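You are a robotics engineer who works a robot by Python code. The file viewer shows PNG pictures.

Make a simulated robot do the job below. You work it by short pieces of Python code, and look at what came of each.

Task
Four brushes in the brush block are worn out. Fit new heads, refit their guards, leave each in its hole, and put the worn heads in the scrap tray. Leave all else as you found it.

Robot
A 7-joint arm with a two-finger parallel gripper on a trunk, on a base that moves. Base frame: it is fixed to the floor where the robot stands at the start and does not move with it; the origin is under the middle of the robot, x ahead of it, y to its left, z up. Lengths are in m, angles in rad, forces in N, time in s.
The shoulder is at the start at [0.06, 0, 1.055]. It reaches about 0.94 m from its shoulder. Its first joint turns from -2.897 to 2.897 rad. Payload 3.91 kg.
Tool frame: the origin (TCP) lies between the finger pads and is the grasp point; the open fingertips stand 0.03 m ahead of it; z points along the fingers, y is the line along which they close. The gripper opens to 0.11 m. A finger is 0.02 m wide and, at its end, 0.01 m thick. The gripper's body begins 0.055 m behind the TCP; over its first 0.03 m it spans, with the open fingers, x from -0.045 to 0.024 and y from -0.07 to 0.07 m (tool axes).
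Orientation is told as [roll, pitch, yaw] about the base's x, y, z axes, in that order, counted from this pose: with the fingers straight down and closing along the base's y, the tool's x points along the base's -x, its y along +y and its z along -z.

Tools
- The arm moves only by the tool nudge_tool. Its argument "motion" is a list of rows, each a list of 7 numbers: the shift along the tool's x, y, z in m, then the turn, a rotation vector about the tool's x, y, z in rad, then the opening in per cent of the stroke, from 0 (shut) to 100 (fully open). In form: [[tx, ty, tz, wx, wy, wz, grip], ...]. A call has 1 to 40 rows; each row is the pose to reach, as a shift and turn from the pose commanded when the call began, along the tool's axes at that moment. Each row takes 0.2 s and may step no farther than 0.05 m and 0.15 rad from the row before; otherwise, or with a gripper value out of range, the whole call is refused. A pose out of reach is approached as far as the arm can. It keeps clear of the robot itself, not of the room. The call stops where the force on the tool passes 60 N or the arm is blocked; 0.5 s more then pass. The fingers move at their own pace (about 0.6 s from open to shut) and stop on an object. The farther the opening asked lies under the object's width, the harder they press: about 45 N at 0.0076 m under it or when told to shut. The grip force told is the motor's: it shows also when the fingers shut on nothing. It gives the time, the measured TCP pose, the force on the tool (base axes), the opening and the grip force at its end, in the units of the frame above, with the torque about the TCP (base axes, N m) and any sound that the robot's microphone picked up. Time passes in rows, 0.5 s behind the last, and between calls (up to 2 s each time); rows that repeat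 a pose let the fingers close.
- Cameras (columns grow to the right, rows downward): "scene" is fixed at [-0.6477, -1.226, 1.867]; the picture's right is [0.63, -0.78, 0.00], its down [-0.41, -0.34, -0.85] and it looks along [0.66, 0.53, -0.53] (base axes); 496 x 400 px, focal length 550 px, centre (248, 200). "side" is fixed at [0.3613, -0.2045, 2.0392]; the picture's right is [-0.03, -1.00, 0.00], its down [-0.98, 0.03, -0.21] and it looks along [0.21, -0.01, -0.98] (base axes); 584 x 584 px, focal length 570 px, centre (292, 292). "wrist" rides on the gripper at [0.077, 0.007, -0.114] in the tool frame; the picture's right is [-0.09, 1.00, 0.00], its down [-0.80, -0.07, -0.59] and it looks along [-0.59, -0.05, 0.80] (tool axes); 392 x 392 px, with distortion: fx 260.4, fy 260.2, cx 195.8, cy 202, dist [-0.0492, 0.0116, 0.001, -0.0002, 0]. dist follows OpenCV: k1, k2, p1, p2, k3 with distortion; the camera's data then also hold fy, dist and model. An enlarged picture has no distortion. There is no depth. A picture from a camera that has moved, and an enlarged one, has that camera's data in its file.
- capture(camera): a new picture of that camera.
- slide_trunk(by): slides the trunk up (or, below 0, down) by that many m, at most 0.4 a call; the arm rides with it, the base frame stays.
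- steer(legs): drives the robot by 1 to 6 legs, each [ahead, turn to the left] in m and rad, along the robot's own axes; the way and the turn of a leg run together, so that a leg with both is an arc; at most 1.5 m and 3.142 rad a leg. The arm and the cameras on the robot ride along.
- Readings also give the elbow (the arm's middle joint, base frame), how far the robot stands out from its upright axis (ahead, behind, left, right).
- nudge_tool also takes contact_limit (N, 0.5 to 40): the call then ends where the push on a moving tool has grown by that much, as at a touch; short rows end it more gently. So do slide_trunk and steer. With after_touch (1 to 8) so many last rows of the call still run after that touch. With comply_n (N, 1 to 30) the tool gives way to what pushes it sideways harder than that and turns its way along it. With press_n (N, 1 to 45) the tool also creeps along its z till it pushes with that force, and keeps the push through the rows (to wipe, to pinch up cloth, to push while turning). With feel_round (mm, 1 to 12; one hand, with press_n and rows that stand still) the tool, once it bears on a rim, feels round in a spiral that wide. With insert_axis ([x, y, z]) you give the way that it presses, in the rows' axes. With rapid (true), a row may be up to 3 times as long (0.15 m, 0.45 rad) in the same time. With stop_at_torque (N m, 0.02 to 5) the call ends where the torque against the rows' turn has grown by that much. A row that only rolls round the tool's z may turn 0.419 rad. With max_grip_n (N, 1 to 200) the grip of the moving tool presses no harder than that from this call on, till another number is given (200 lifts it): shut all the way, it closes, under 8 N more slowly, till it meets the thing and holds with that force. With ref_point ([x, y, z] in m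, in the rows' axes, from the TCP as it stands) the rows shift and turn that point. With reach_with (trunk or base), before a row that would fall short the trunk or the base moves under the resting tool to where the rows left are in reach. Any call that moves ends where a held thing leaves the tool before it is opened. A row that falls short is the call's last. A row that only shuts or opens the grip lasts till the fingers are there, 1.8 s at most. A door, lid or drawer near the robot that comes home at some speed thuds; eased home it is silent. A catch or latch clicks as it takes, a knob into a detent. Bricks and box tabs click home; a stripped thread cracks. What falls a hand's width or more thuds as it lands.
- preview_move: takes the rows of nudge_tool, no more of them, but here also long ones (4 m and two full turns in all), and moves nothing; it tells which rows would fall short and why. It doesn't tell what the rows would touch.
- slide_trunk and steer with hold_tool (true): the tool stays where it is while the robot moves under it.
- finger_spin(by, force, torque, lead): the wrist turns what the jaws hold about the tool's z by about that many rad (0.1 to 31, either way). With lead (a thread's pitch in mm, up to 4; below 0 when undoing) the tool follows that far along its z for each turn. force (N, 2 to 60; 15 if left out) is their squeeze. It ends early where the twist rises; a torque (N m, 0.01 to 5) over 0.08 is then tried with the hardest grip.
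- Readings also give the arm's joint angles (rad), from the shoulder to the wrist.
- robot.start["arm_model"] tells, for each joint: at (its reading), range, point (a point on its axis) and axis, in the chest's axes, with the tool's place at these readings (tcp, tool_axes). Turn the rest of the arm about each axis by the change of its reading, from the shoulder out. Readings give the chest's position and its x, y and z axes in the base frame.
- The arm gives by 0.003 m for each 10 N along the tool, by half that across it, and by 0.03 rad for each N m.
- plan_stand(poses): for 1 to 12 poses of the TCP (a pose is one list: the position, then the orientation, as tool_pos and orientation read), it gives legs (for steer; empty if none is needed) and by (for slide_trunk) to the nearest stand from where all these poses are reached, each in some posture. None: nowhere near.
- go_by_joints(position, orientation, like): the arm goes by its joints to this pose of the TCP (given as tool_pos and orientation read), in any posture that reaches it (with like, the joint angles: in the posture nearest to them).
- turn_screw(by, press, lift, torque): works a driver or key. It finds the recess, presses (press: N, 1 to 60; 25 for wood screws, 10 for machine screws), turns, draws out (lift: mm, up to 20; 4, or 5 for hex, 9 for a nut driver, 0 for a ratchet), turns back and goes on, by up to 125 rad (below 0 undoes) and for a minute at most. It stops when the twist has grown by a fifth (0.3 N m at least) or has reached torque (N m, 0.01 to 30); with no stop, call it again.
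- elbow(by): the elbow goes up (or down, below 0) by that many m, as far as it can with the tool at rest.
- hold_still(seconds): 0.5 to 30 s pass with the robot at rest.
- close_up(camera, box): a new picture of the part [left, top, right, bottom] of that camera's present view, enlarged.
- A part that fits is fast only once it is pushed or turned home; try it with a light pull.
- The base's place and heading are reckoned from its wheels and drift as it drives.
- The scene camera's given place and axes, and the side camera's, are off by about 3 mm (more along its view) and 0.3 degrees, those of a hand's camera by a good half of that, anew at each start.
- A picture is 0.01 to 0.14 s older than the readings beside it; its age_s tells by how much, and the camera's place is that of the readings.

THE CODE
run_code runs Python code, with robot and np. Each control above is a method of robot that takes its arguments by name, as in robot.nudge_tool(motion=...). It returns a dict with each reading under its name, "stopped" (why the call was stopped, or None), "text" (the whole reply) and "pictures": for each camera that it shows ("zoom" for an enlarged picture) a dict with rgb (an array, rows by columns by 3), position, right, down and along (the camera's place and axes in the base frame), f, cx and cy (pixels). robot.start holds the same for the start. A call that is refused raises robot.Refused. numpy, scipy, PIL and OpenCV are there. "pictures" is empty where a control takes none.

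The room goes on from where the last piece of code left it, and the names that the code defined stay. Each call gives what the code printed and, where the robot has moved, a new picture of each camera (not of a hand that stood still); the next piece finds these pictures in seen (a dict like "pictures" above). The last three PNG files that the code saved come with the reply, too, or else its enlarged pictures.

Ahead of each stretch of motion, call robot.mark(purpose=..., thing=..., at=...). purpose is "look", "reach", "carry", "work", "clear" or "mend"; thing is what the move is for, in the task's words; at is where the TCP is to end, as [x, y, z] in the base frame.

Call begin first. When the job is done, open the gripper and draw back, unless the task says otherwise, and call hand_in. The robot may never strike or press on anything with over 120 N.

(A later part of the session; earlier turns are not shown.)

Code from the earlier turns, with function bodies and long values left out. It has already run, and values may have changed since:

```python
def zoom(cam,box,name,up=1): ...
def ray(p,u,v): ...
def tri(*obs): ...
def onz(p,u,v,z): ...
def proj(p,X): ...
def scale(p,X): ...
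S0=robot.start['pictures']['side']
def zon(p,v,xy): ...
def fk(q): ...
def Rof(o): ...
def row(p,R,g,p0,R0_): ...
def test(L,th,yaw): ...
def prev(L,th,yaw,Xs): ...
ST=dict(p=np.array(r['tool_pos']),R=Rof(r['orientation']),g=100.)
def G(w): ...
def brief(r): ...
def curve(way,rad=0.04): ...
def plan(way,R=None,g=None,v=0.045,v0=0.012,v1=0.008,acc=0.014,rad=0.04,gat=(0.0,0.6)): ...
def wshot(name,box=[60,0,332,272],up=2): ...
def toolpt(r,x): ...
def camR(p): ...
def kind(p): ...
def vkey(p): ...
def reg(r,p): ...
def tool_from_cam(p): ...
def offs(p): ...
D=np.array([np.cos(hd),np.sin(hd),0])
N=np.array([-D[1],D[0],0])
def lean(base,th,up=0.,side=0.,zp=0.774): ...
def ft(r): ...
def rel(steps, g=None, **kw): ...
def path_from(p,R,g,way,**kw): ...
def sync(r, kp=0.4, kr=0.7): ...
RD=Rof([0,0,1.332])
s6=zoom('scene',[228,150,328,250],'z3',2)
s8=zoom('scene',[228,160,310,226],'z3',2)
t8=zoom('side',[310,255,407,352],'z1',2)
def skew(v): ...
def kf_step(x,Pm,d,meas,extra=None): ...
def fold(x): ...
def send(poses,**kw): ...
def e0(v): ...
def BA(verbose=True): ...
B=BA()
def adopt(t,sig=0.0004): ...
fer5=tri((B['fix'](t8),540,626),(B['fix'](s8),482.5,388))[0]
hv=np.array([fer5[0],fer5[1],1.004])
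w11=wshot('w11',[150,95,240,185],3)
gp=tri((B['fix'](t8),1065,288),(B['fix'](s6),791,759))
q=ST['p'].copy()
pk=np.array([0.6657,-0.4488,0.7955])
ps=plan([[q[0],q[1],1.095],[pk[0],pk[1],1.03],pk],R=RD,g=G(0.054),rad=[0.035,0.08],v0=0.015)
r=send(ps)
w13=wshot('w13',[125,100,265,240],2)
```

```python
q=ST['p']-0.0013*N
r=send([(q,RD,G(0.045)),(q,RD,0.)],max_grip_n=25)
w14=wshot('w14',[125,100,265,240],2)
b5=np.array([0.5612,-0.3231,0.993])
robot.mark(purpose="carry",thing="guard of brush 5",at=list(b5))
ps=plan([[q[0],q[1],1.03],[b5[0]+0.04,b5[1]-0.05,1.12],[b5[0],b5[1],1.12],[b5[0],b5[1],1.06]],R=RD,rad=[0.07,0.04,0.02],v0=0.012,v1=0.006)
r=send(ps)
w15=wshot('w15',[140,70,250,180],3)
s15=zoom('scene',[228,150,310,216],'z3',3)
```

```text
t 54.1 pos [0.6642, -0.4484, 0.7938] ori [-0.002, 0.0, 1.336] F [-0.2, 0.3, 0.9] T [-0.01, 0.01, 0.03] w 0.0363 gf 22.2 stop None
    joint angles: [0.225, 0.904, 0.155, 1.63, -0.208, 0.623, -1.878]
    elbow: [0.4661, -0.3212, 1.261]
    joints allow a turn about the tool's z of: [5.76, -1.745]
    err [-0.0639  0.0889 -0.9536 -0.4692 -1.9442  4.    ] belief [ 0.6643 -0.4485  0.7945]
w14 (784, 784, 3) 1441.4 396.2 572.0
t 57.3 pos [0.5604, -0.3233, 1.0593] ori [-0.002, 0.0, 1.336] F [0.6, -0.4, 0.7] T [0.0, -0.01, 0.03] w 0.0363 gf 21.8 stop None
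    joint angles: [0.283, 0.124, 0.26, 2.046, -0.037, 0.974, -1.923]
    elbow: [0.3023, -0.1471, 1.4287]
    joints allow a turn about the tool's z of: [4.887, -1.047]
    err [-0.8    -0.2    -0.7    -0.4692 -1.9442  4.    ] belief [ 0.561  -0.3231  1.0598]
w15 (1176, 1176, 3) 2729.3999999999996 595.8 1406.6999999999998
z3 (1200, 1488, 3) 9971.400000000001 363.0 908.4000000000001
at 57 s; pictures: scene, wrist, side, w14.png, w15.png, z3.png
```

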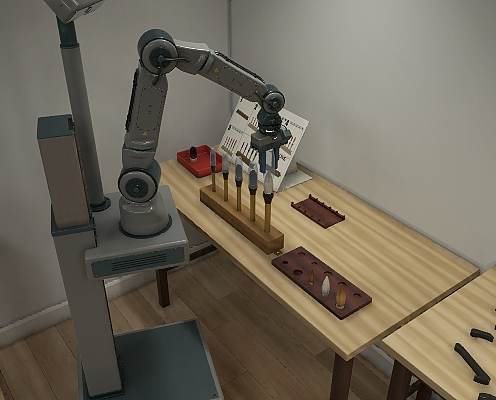

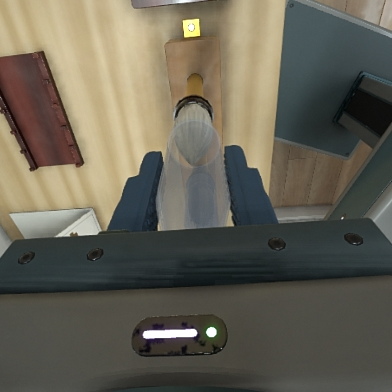

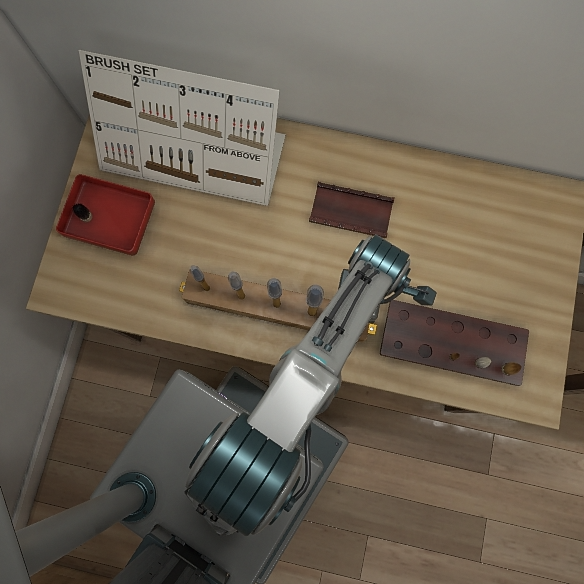

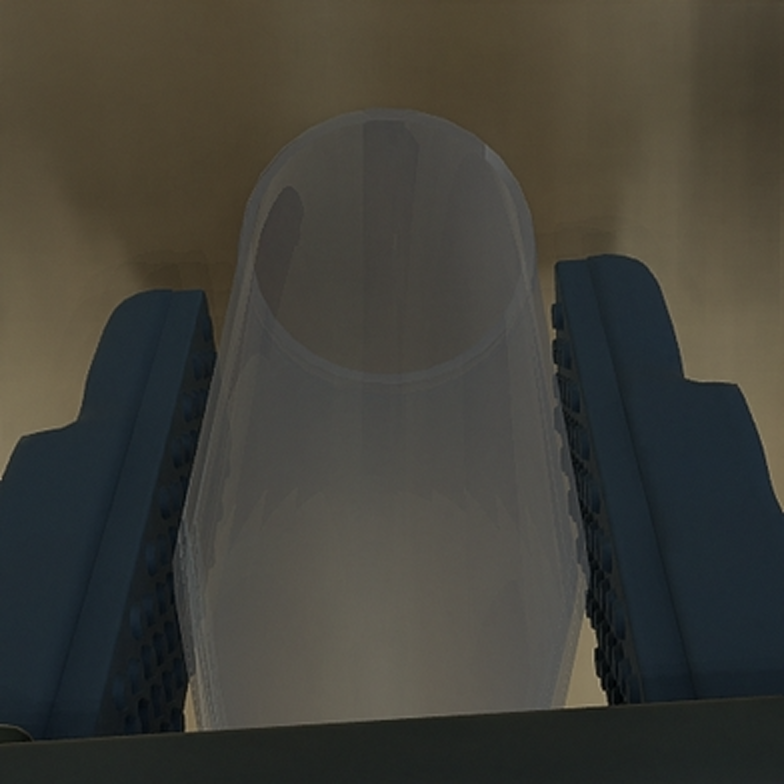

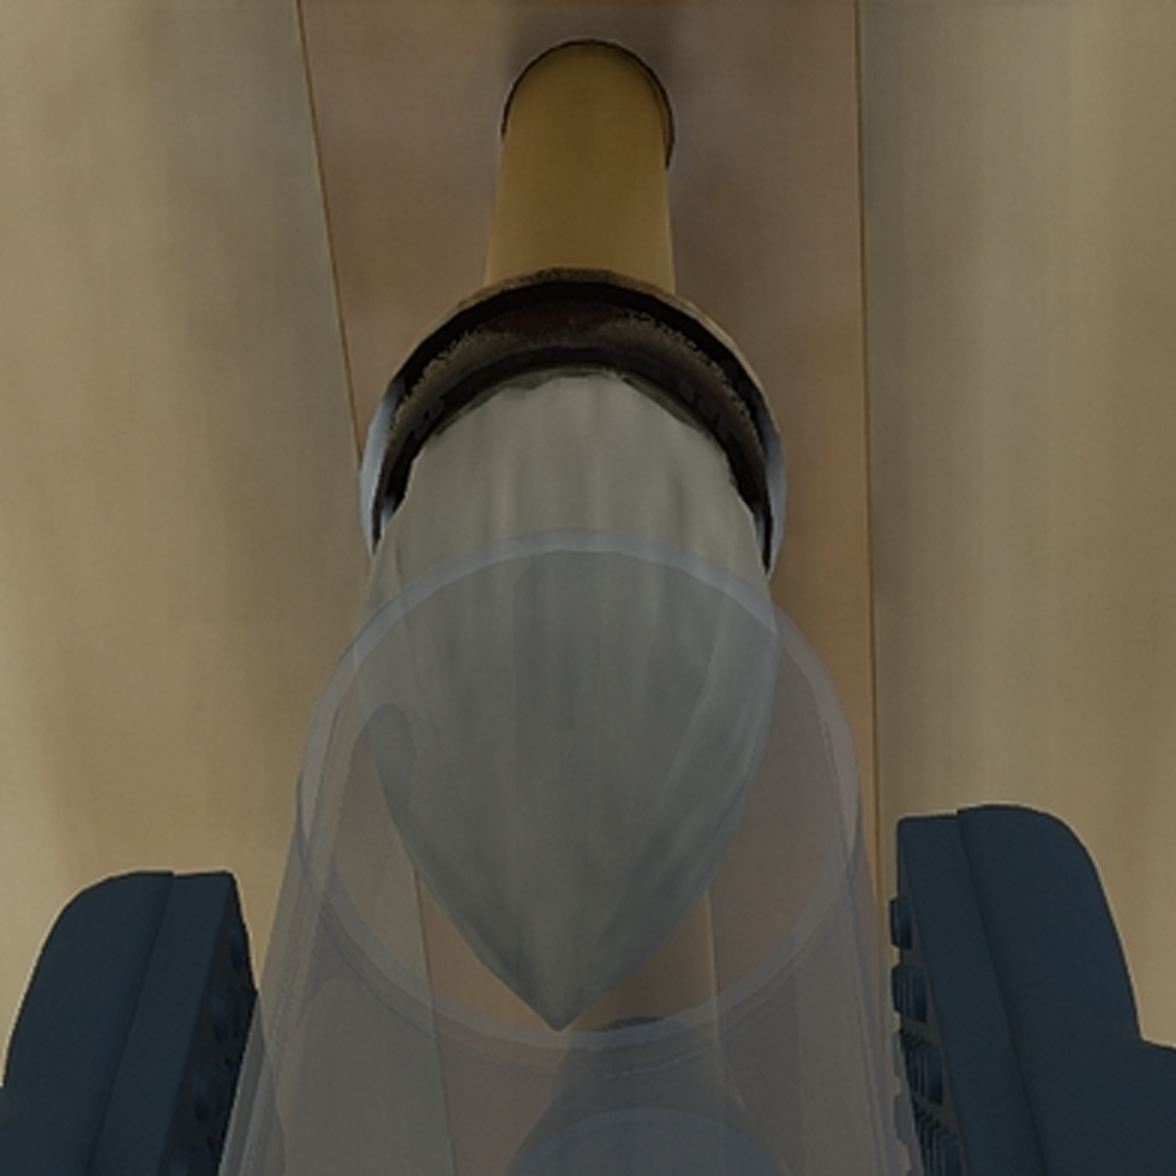

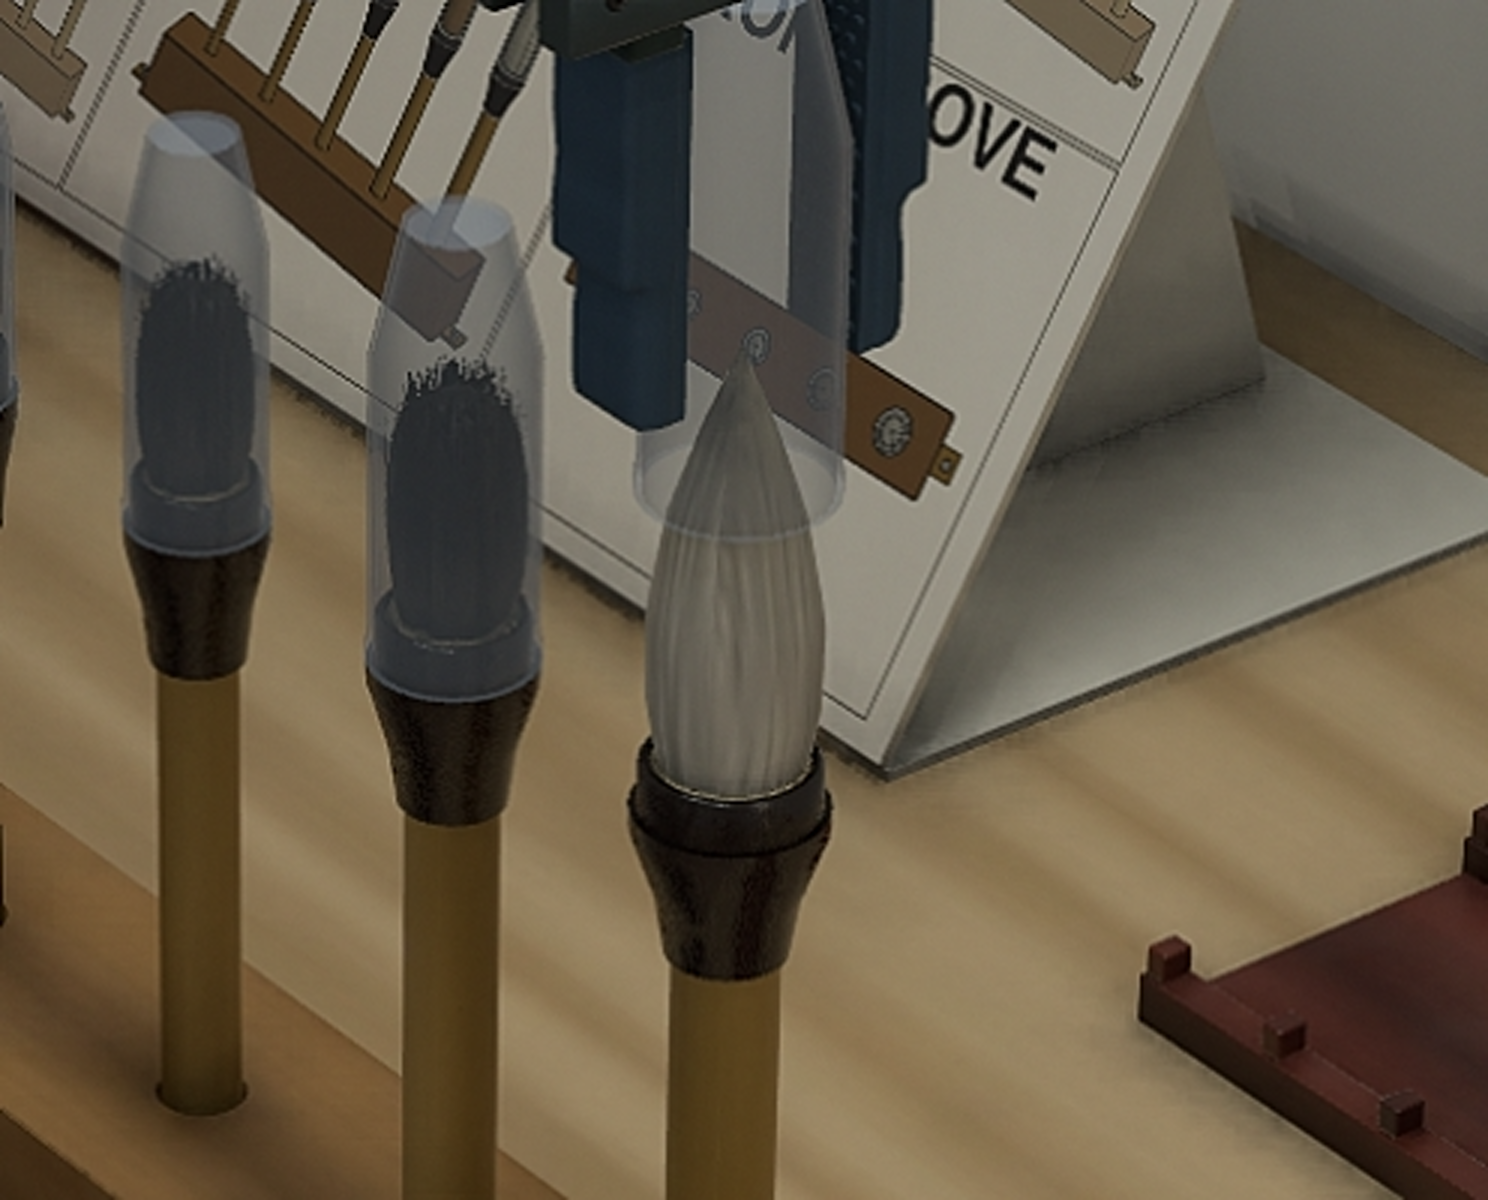

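```python
def corr(wp,sp,zpart,ztgt,uwp,uwt,usp,ust):
    A=[];b=[];c=ST['p']
    for p,up,ut in ((B['fix'](wp),uwp,uwt),(B['fix'](sp),usp,ust)):
        Xp=np.array([c[0],c[1],zpart]);Xt=np.array([c[0],c[1],ztgt])
        b.append((ut-proj(p,Xt)[0])*scale(p,Xt)-(up-proj(p,Xp)[0])*scale(p,Xp))
        A.append([(proj(p,Xt+1e-3*a)[0]-proj(p,Xt)[0])*scale(p,Xt)/1e-3 for a in (N,D)])
    s=np.linalg.solve(A,b);print('corr N,D mm',s*1e3,'raw',np.array(b)*1e3);return s[0]*N+s[1]*D
dc=corr(w15,s15,1.005,0.939,580,573.5,738.5,730.5)
q=ST['p']+dc
robot.mark(purpose="work",thing="guard of brush 5",at=[q[0],q[1],0.993])
r=send(plan([[q[0],q[1],1.05],[q[0],q[1],1.009]],v=0.016,v0=0.01,rad=0.004))
w16=wshot('w16',[150,95,240,185],2)
s16=zoom('scene',[228,160,310,226],'z3',2)
```

```text
corr N,D mm [ 1.0042 -1.1663] raw [-0.9005  0.0628]
t 58.7 pos [0.5624, -0.3224, 1.0093] ori [-0.002, 0.0, 1.336] F [-0.1, 0.3, 0.0] T [0.01, 0.0, 0.02] w 0.0363 gf 21.9 stop None
    joint angles: [0.269, 0.201, 0.257, 2.115, -0.066, 0.833, -1.89]
    elbow: [0.3232, -0.1706, 1.4238]
    joints allow a turn about the tool's z of: [5.061, -1.222]
    err [ 0.1322 -0.1666  0.3    -0.4278 -1.7027  3.8645] belief [ 0.5623 -0.3223  1.0091]
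w16 (784, 784, 3) 2236.4 398.6 929.6
z3 (800, 992, 3) 6647.6 242.0 484.6
at 59 s; pictures: scene, wrist, side, w16.png, z3.png
```

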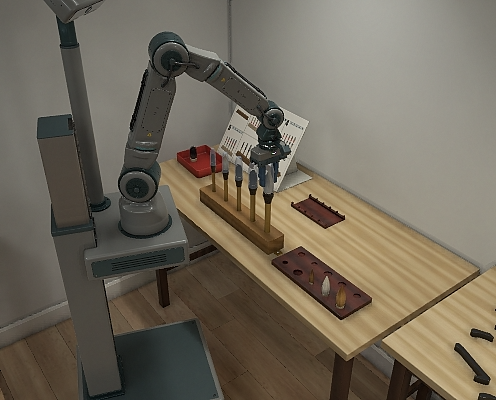

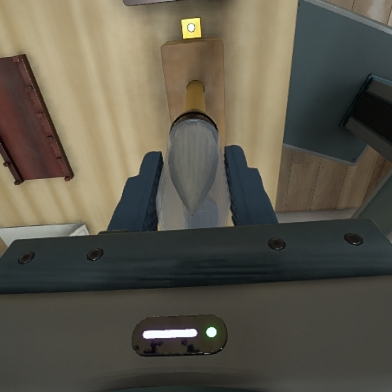

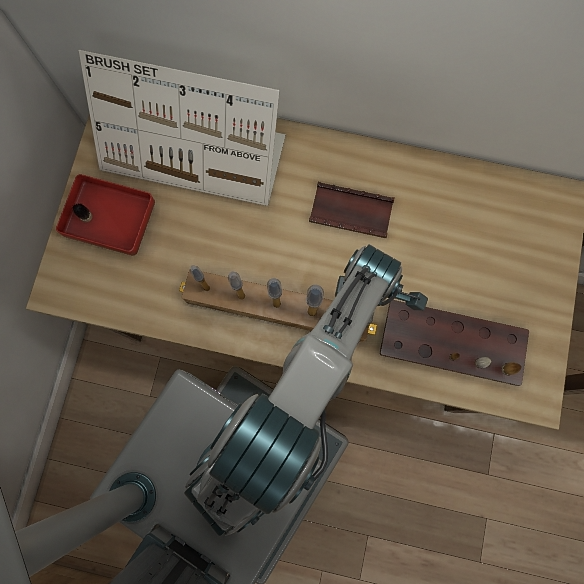

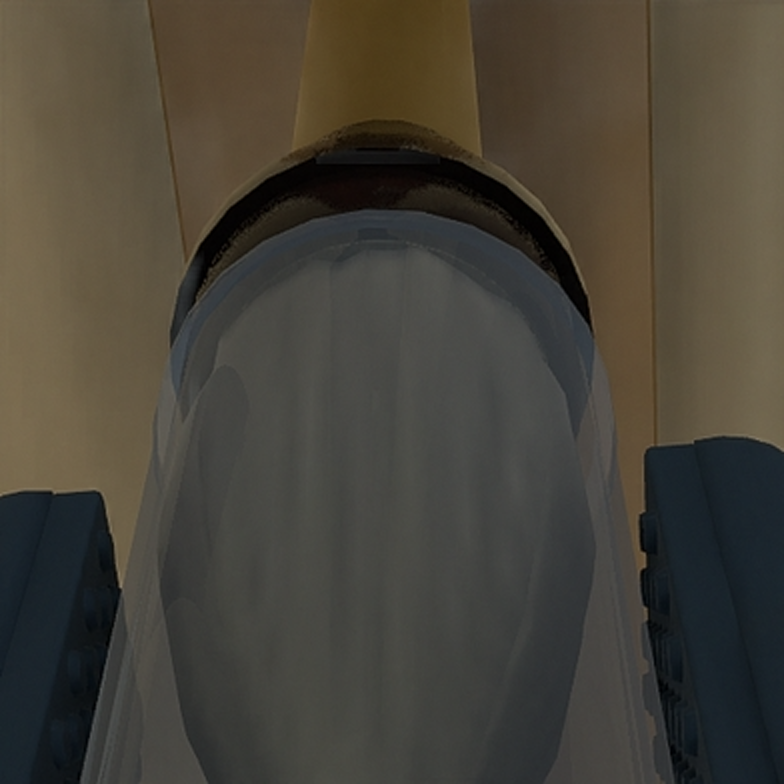

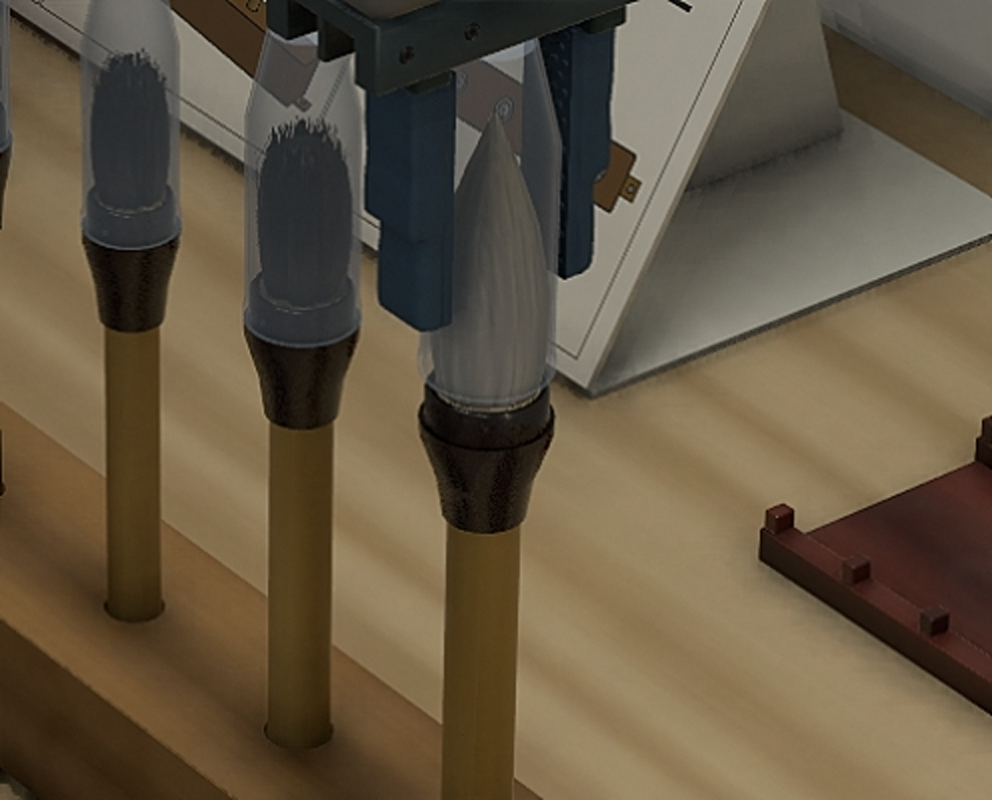

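```python
q=ST['p']+0.0002*N
r=send([(np.array([q[0],q[1],z]),RD,0.) for z in (1.005,1.000,0.996,0.993,0.991,0.989,0.987)],contact_limit=14)
s17=zoom('scene',[228,160,310,226],'z3',2)
```

```text
t 60.8 pos [0.5631, -0.3218, 0.9937] ori [-0.002, -0.002, 1.336] F [-0.8, 0.6, 2.3] T [0.01, -0.02, 0.02] w 0.0363 gf 22.6 stop stopped in row 7: the force on the tool changed by as much as was asked; the commanded pose now lies on the row's line, as far along as the tool got
    joint angles: [0.265, 0.227, 0.253, 2.133, -0.077, 0.789, -1.883]
    elbow: [0.3261, -0.1767, 1.4151]
    joints allow a turn about the tool's z of: [6.109, -1.222]
    heard: snap
    stopped in row 7: the force on the tool changed by as much as was asked; the commanded pose now lies on the row's line, as far along as the tool got
    err [ 0.6218  0.51    0.      1.475  -2.4134  3.998 ] belief [ 0.5625 -0.3223  0.9937]
z3 (800, 992, 3) 6647.6 242.0 484.6
at 61 s; pictures: scene, wrist, side, z3.png
```

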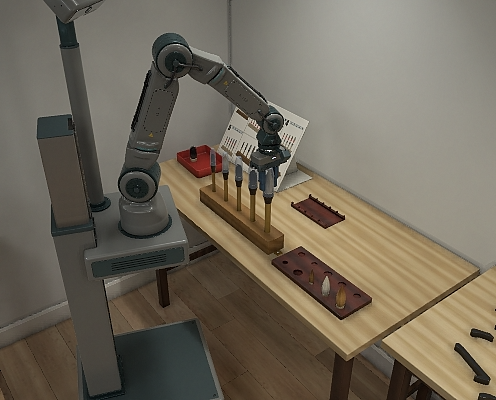

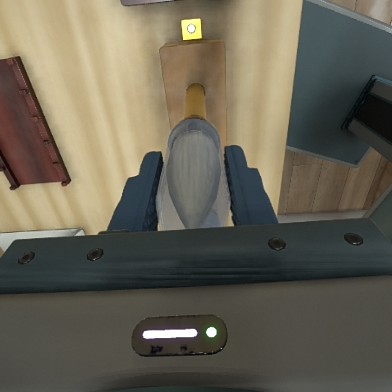

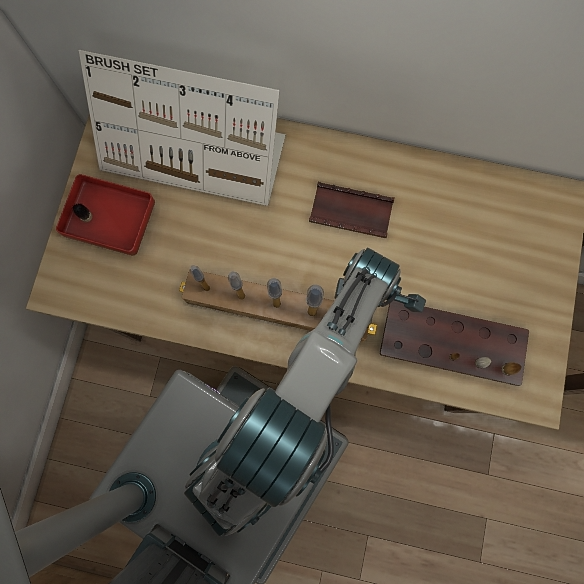

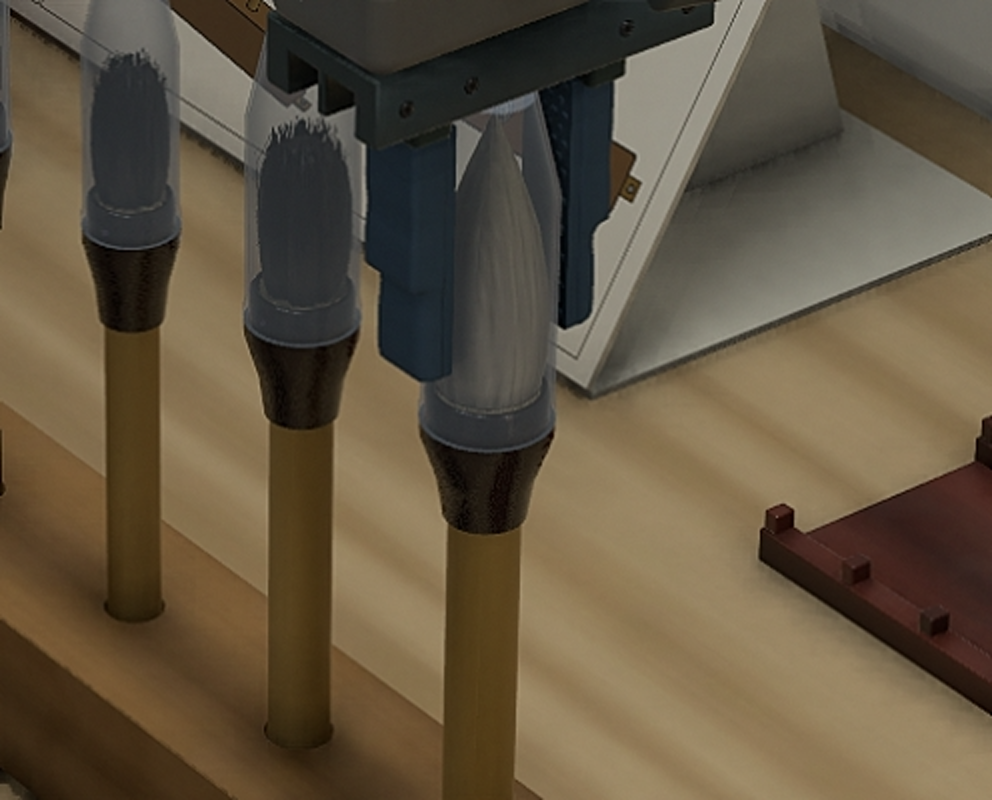

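```python
q=ST['p'].copy()
robot.mark(purpose="clear",thing="guard of brush 5",at=list(q-0.035*D))
r=send([(q,ST['R'],G(0.054))])
X=B['pt']('top4');g4=np.array([X[0],X[1],0.980])
robot.mark(purpose="reach",thing="guard of brush 4",at=list(g4))
r=send(plan([q-0.04*D+[0,0,0.006],g4],R=RD,g=G(0.046),v=0.025,gat=(0.6,1)))
w18=wshot('w18',[125,100,265,240],2)
s18=zoom('scene',[215,150,297,216],'z3',2)
```

```text
t 61.4 pos [0.5625, -0.3221, 0.9918] ori [-0.002, -0.002, 1.336] F [-0.1, -0.5, 0.3] T [0.01, -0.01, 0.01] w 0.0545 gf 0.1 stop None
    mean force: [-0.23, 0.23, 0.64]
    joint angles: [0.265, 0.229, 0.253, 2.135, -0.077, 0.785, -1.881]
    elbow: [0.3289, -0.1771, 1.4187]
    joints allow a turn about the tool's z of: [6.109, -1.222]
    err [ 0.0218  0.21   -1.9     1.475  -2.4134  3.998 ] belief [ 0.5625 -0.3223  0.992 ]
t 63.2 pos [0.5814, -0.2446, 0.9811] ori [-0.001, 0.001, 1.334] F [-0.5, 0.2, 0.1] T [0.01, 0.0, -0.01] w 0.0461 gf 0.0 stop None
    joint angles: [0.124, 0.201, 0.314, 2.218, -0.096, 0.731, -1.663]
    elbow: [0.3323, -0.1554, 1.4217]
    joints allow a turn about the tool's z of: [4.887, -2.443]
    err [ 1.0581  0.9027  1.1    -1.2074 -0.7363  2.0005] belief [ 0.5805 -0.2453  0.9805]
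w18 (784, 784, 3) 1441.4 396.2 572.0
z3 (800, 992, 3) 6647.6 399.2 605.6
at 63 s; pictures: scene, wrist, side, w18.png, z3.png
```

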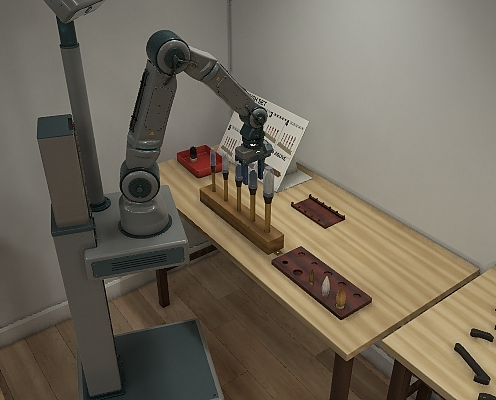

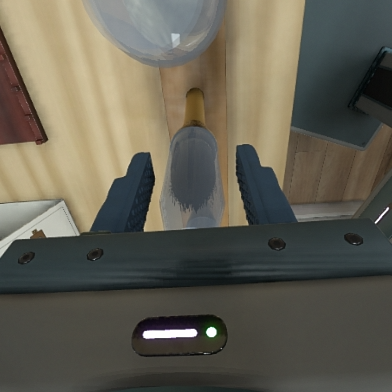

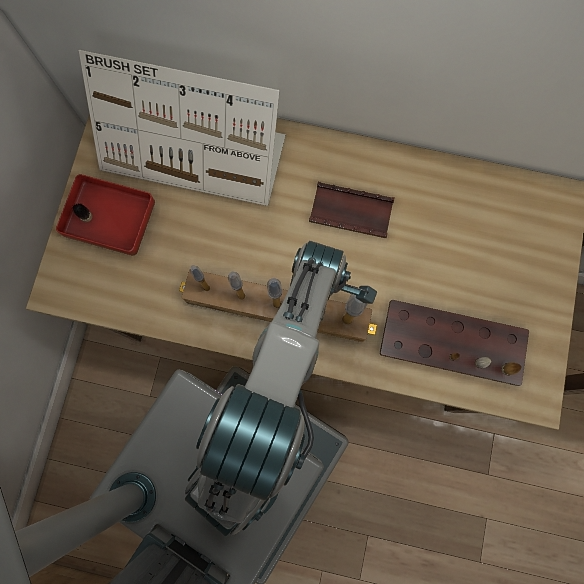

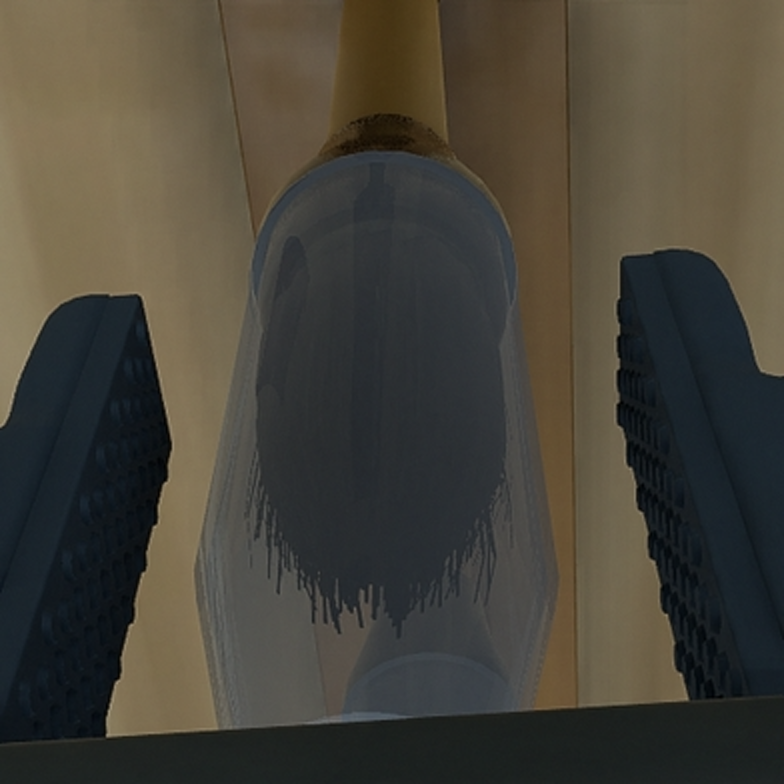

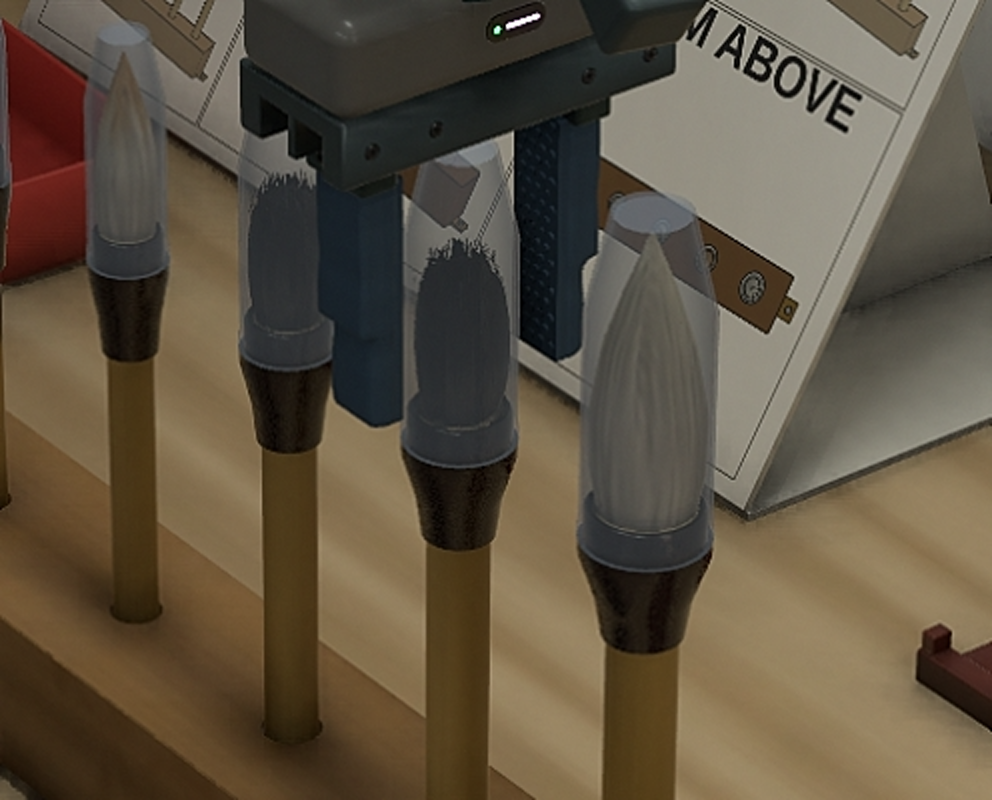

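```python
seq=[(0.02,0.0004,0),(0.04,0.0008,0),(0.052,0.001,0.0003),(0.052,0.0025,0.001),(0.052,0.004,0.0014),(0.052,0.006,0.0018)]
def unplug(name,gn):
    b=ST['p'].copy()
    robot.mark(purpose="work",thing=name,at=list(lean(b,0.052,0.006,0.0018)[0]))
    send([(b,RD,0.)],max_grip_n=gn)
    r=send([lean(b,t,u,s)+(0.,) for t,u,s in seq],contact_limit=22);ft(r)
    return b,r
g4,r=unplug("guard of brush 4",25)
s19=zoom('scene',[215,150,297,216],'z3',2)
```

```text
t 64.1 pos [0.5816, -0.2446, 0.981] ori [-0.001, 0.001, 1.332] F [-0.2, 0.1, 0.0] T [-0.02, -0.01, 0.0] w 0.0323 gf 22.5 stop None
    mean force: [0.03, 0.03, 0.07]
    joint angles: [0.124, 0.201, 0.314, 2.218, -0.096, 0.731, -1.662]
    elbow: [0.3323, -0.1554, 1.4217]
    joints allow a turn about the tool's z of: [4.887, -2.443]
    err [ 1.0696  0.7467  0.4653 -1.2082 -0.7351  0.0005] belief [ 0.5807 -0.2452  0.9807]
t 65.6 pos [0.5927, -0.2478, 0.9865] ori [0.053, 0.002, 1.332] F [-0.9, 0.6, -1.0] T [0.04, 0.06, -0.03] w 0.0322 gf 21.7 stop None
    joint angles: [0.105, 0.244, 0.312, 2.14, -0.115, 0.826, -1.635]
    elbow: [0.3465, -0.1668, 1.4158]
    joints allow a turn about the tool's z of: [4.887, -2.443]
    heard: pop
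    err [-0.3119  0.5783  0.3462 -1.6803  1.4383 -0.0017] belief [ 0.593  -0.2483  0.9862]
F(N,D,Z) -1.0161873003411888 -0.3706256475546265 -1.0 T about lean axis 0.06774582002274593 tilt 0.052976228036368846
z3 (800, 992, 3) 6647.6 399.2 605.6
at 66 s; pictures: scene, wrist, side, z3.png
```

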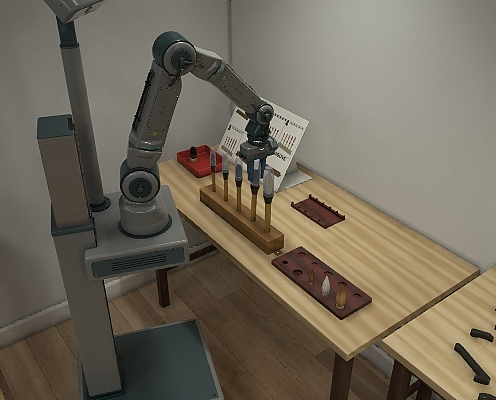

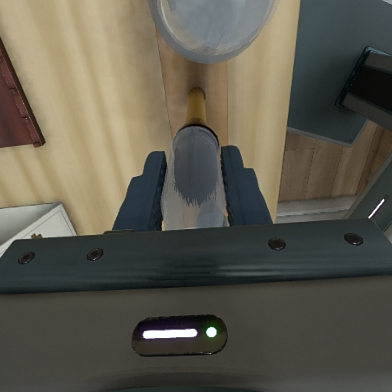

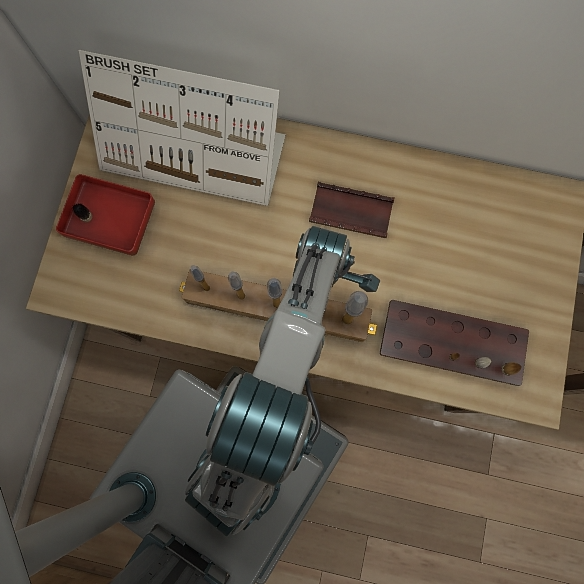

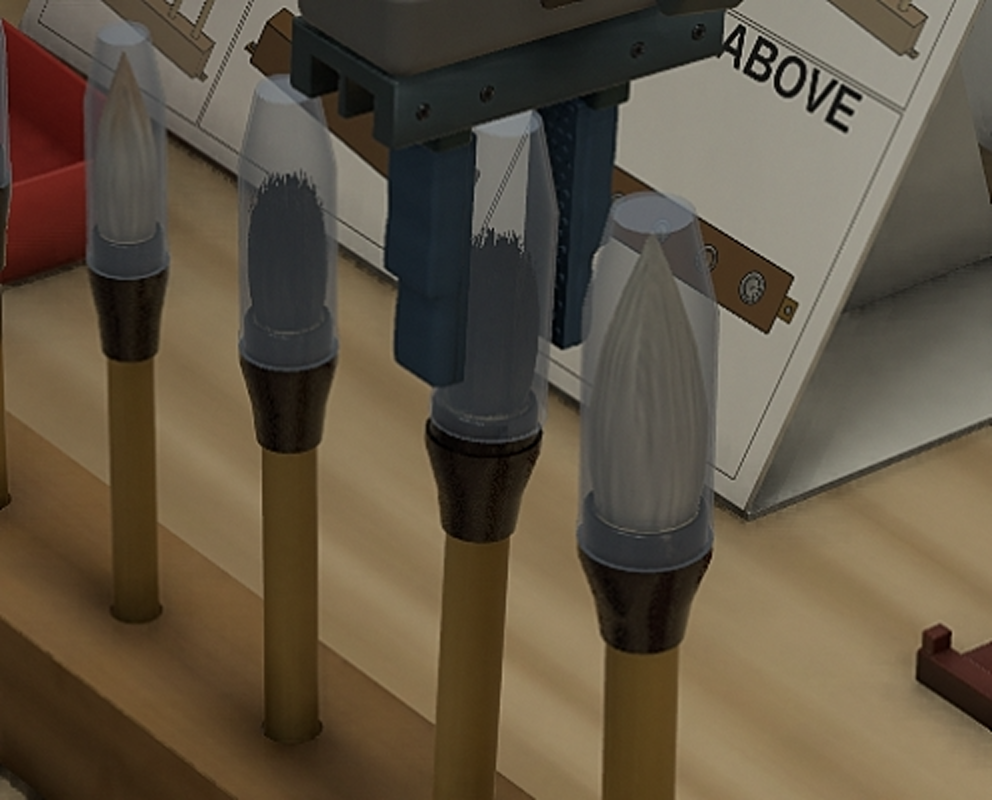

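```python
S0f=B['fix'](S0)
print('peg rack front',[(onz(S0f,u,v,0.75)-g4)@N for u,v in ((310,222),(387,237))])
def park(b,name,spot,dz,lift):
    pk=np.array([spot[0],spot[1],b[2]-dz])
    robot.mark(purpose="carry",thing=name,at=list(pk))
    ps=[lean(b,t,u,s)+(0.,) for t,u,s in [(0.04,0.009,0.0005),(0.02,0.013,0),(0.004,0.019,0),(0,0.029,0)]]
    ps+=path_from(ps[-1][0],RD,0.,[b+[0,0,lift],[pk[0],pk[1],b[2]+lift],pk+[0,0,0.006]],v0=0.016,rad=[0.035,0.05])
    r=send(ps)
    if r['stopped']: return None,r
    q=ST['p'].copy()
    r=send([(np.array([q[0],q[1],pk[2]+d]),RD,0.) for d in (0.003,0.001,-0.001,-0.003,-0.005)],contact_limit=2)
    return ST['p'].copy(),r
PK4,r=park(g4,"guard of brush 4",g4+0.125*N,0.193,0.11)
wp4=wshot('wp4',[125,100,265,240],2)
s20=zoom('scene',[220,160,320,240],'z3',2)
```

```text
peg rack front [np.float64(0.21725903474401614), np.float64(0.22098482627111357)]
t 69.4 pos [0.7014, -0.2755, 0.7941] ori [0.002, 0.003, 1.335] F [0.3, 0.3, -0.2] T [0.01, 0.04, -0.01] w 0.0322 gf 22.1 stop None
    joint angles: [-0.047, 0.819, 0.206, 1.854, -0.321, 0.506, -1.443]
    elbow: [0.5032, -0.2389, 1.2908]
    joints allow a turn about the tool's z of: [5.585, -2.094]
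    err [-0.5988 -0.6502  0.5653 -2.4458  2.6492  2.997 ] belief [ 0.7019 -0.275   0.7937]
t 70.7 pos [0.7021, -0.2754, 0.7891] ori [0.002, 0.003, 1.335] F [0.1, 0.4, 0.0] T [-0.03, -0.01, -0.01] w 0.0322 gf 21.8 stop stopped in row 4: the force on the tool changed by as much as was asked; the commanded pose now lies on the row's line, as far along as the tool got
    joint angles: [-0.051, 0.829, 0.202, 1.85, -0.325, 0.497, -1.442]
    elbow: [0.508, -0.2395, 1.2876]
    joints allow a turn about the tool's z of: [5.585, -2.094]
    stopped in row 4: the force on the tool changed by as much as was asked; the commanded pose now lies on the row's line, as far along as the tool got
    err [ 0.211  -0.4287  0.     -2.4458  2.6492  2.997 ] belief [ 0.7019 -0.275   0.7891]
wp4 (784, 784, 3) 1441.4 396.2 572.0
z3 (800, 992, 3) 5451.0 277.8 400.0
at 71 s; pictures: scene, wrist, side, wp4.png, z3.png
```

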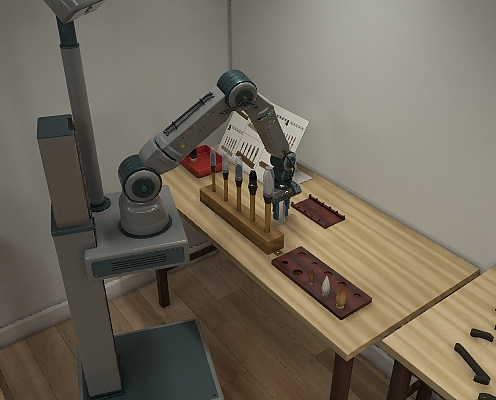

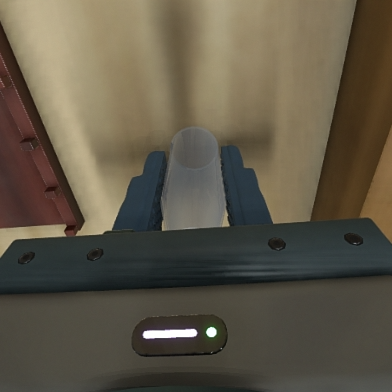

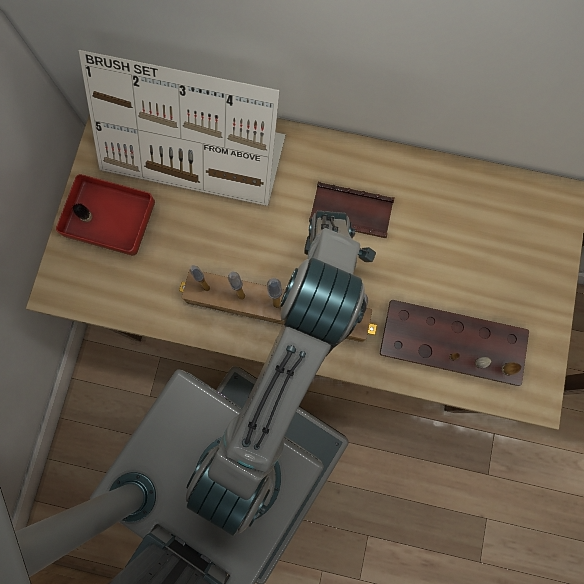

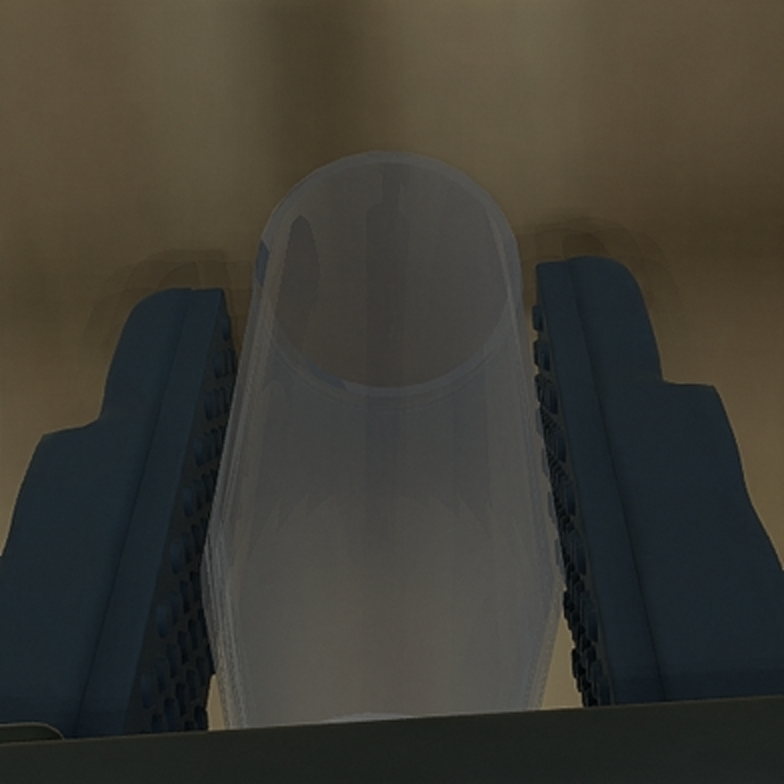

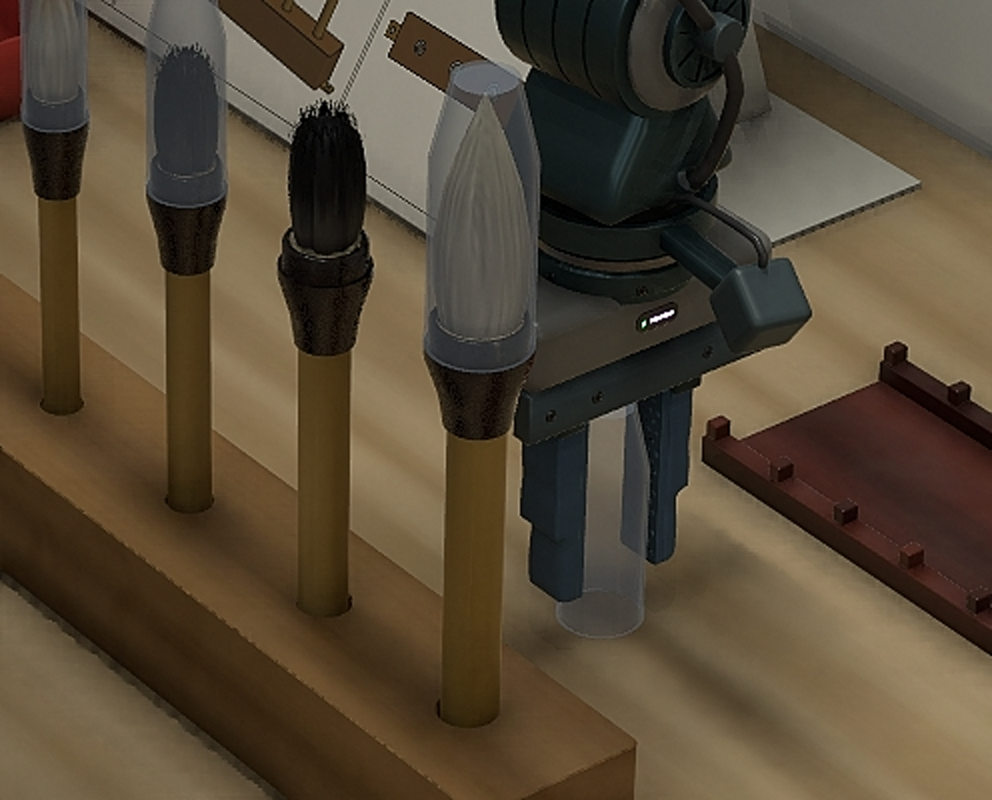

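```python
def to_worn(i,zgrip,ztop,gopen,gpre):
    q=ST['p'].copy();X=B['pt']('hole%d'%i);h=np.array([X[0],X[1],zgrip])
    robot.mark(purpose="clear",thing="guard of brush %d"%i,at=list(q+[0,0,0.08]))
    send([(q,ST['R'],G(gopen))])
    pk=ST['p'].copy()
    robot.mark(purpose="reach",thing="worn head of brush %d"%i,at=list(h))
    r=send(plan([[q[0],q[1],ztop],[h[0],h[1],ztop],h],R=RD,g=G(gpre),rad=[0.06,0.04],v0=0.014,gat=(0.4,0.7)))
    return pk,r
PK4,r=to_worn(4,0.977,1.065,0.048,0.044)
w21=wshot('w21',[125,100,265,240],2)
s21=zoom('scene',[215,150,297,216],'z3',2)
```

```text
t 71.3 pos [0.7021, -0.2753, 0.789] ori [-0.003, -0.004, 1.335] F [-0.2, 0.5, 0.1] T [-0.01, 0.0, -0.04] w 0.0487 gf 0.1 stop None
    mean force: [-0.2, -0.37, 0.4]
    joint angles: [-0.042, 0.829, 0.209, 1.854, -0.323, 0.492, -1.447]
    elbow: [0.5084, -0.2414, 1.2862]
    joints allow a turn about the tool's z of: [5.585, -2.094]
    err [ 0.1818 -0.2512 -0.0998  3.2822 -3.889   2.9648] belief [ 0.702  -0.2751  0.7891]
t 74.3 pos [0.5806, -0.2454, 0.976] ori [0.004, 0.001, 1.334] F [-0.7, -0.1, 0.5] T [0.02, 0.0, -0.03] w 0.044 gf 0.1 stop None
    joint angles: [0.171, 0.218, 0.367, 2.218, -0.117, 0.726, -1.642]
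    elbow: [0.3346, -0.164, 1.4198]
    joints allow a turn about the tool's z of: [4.887, -2.269]
    err [ 0.259   0.1991 -1.     -0.0296  4.123   1.998 ] belief [ 0.5804 -0.2456  0.9767]
w21 (784, 784, 3) 1441.4 396.2 572.0
z3 (800, 992, 3) 6647.6 399.2 605.6
at 74 s; pictures: scene, wrist, side, w21.png, z3.png
```

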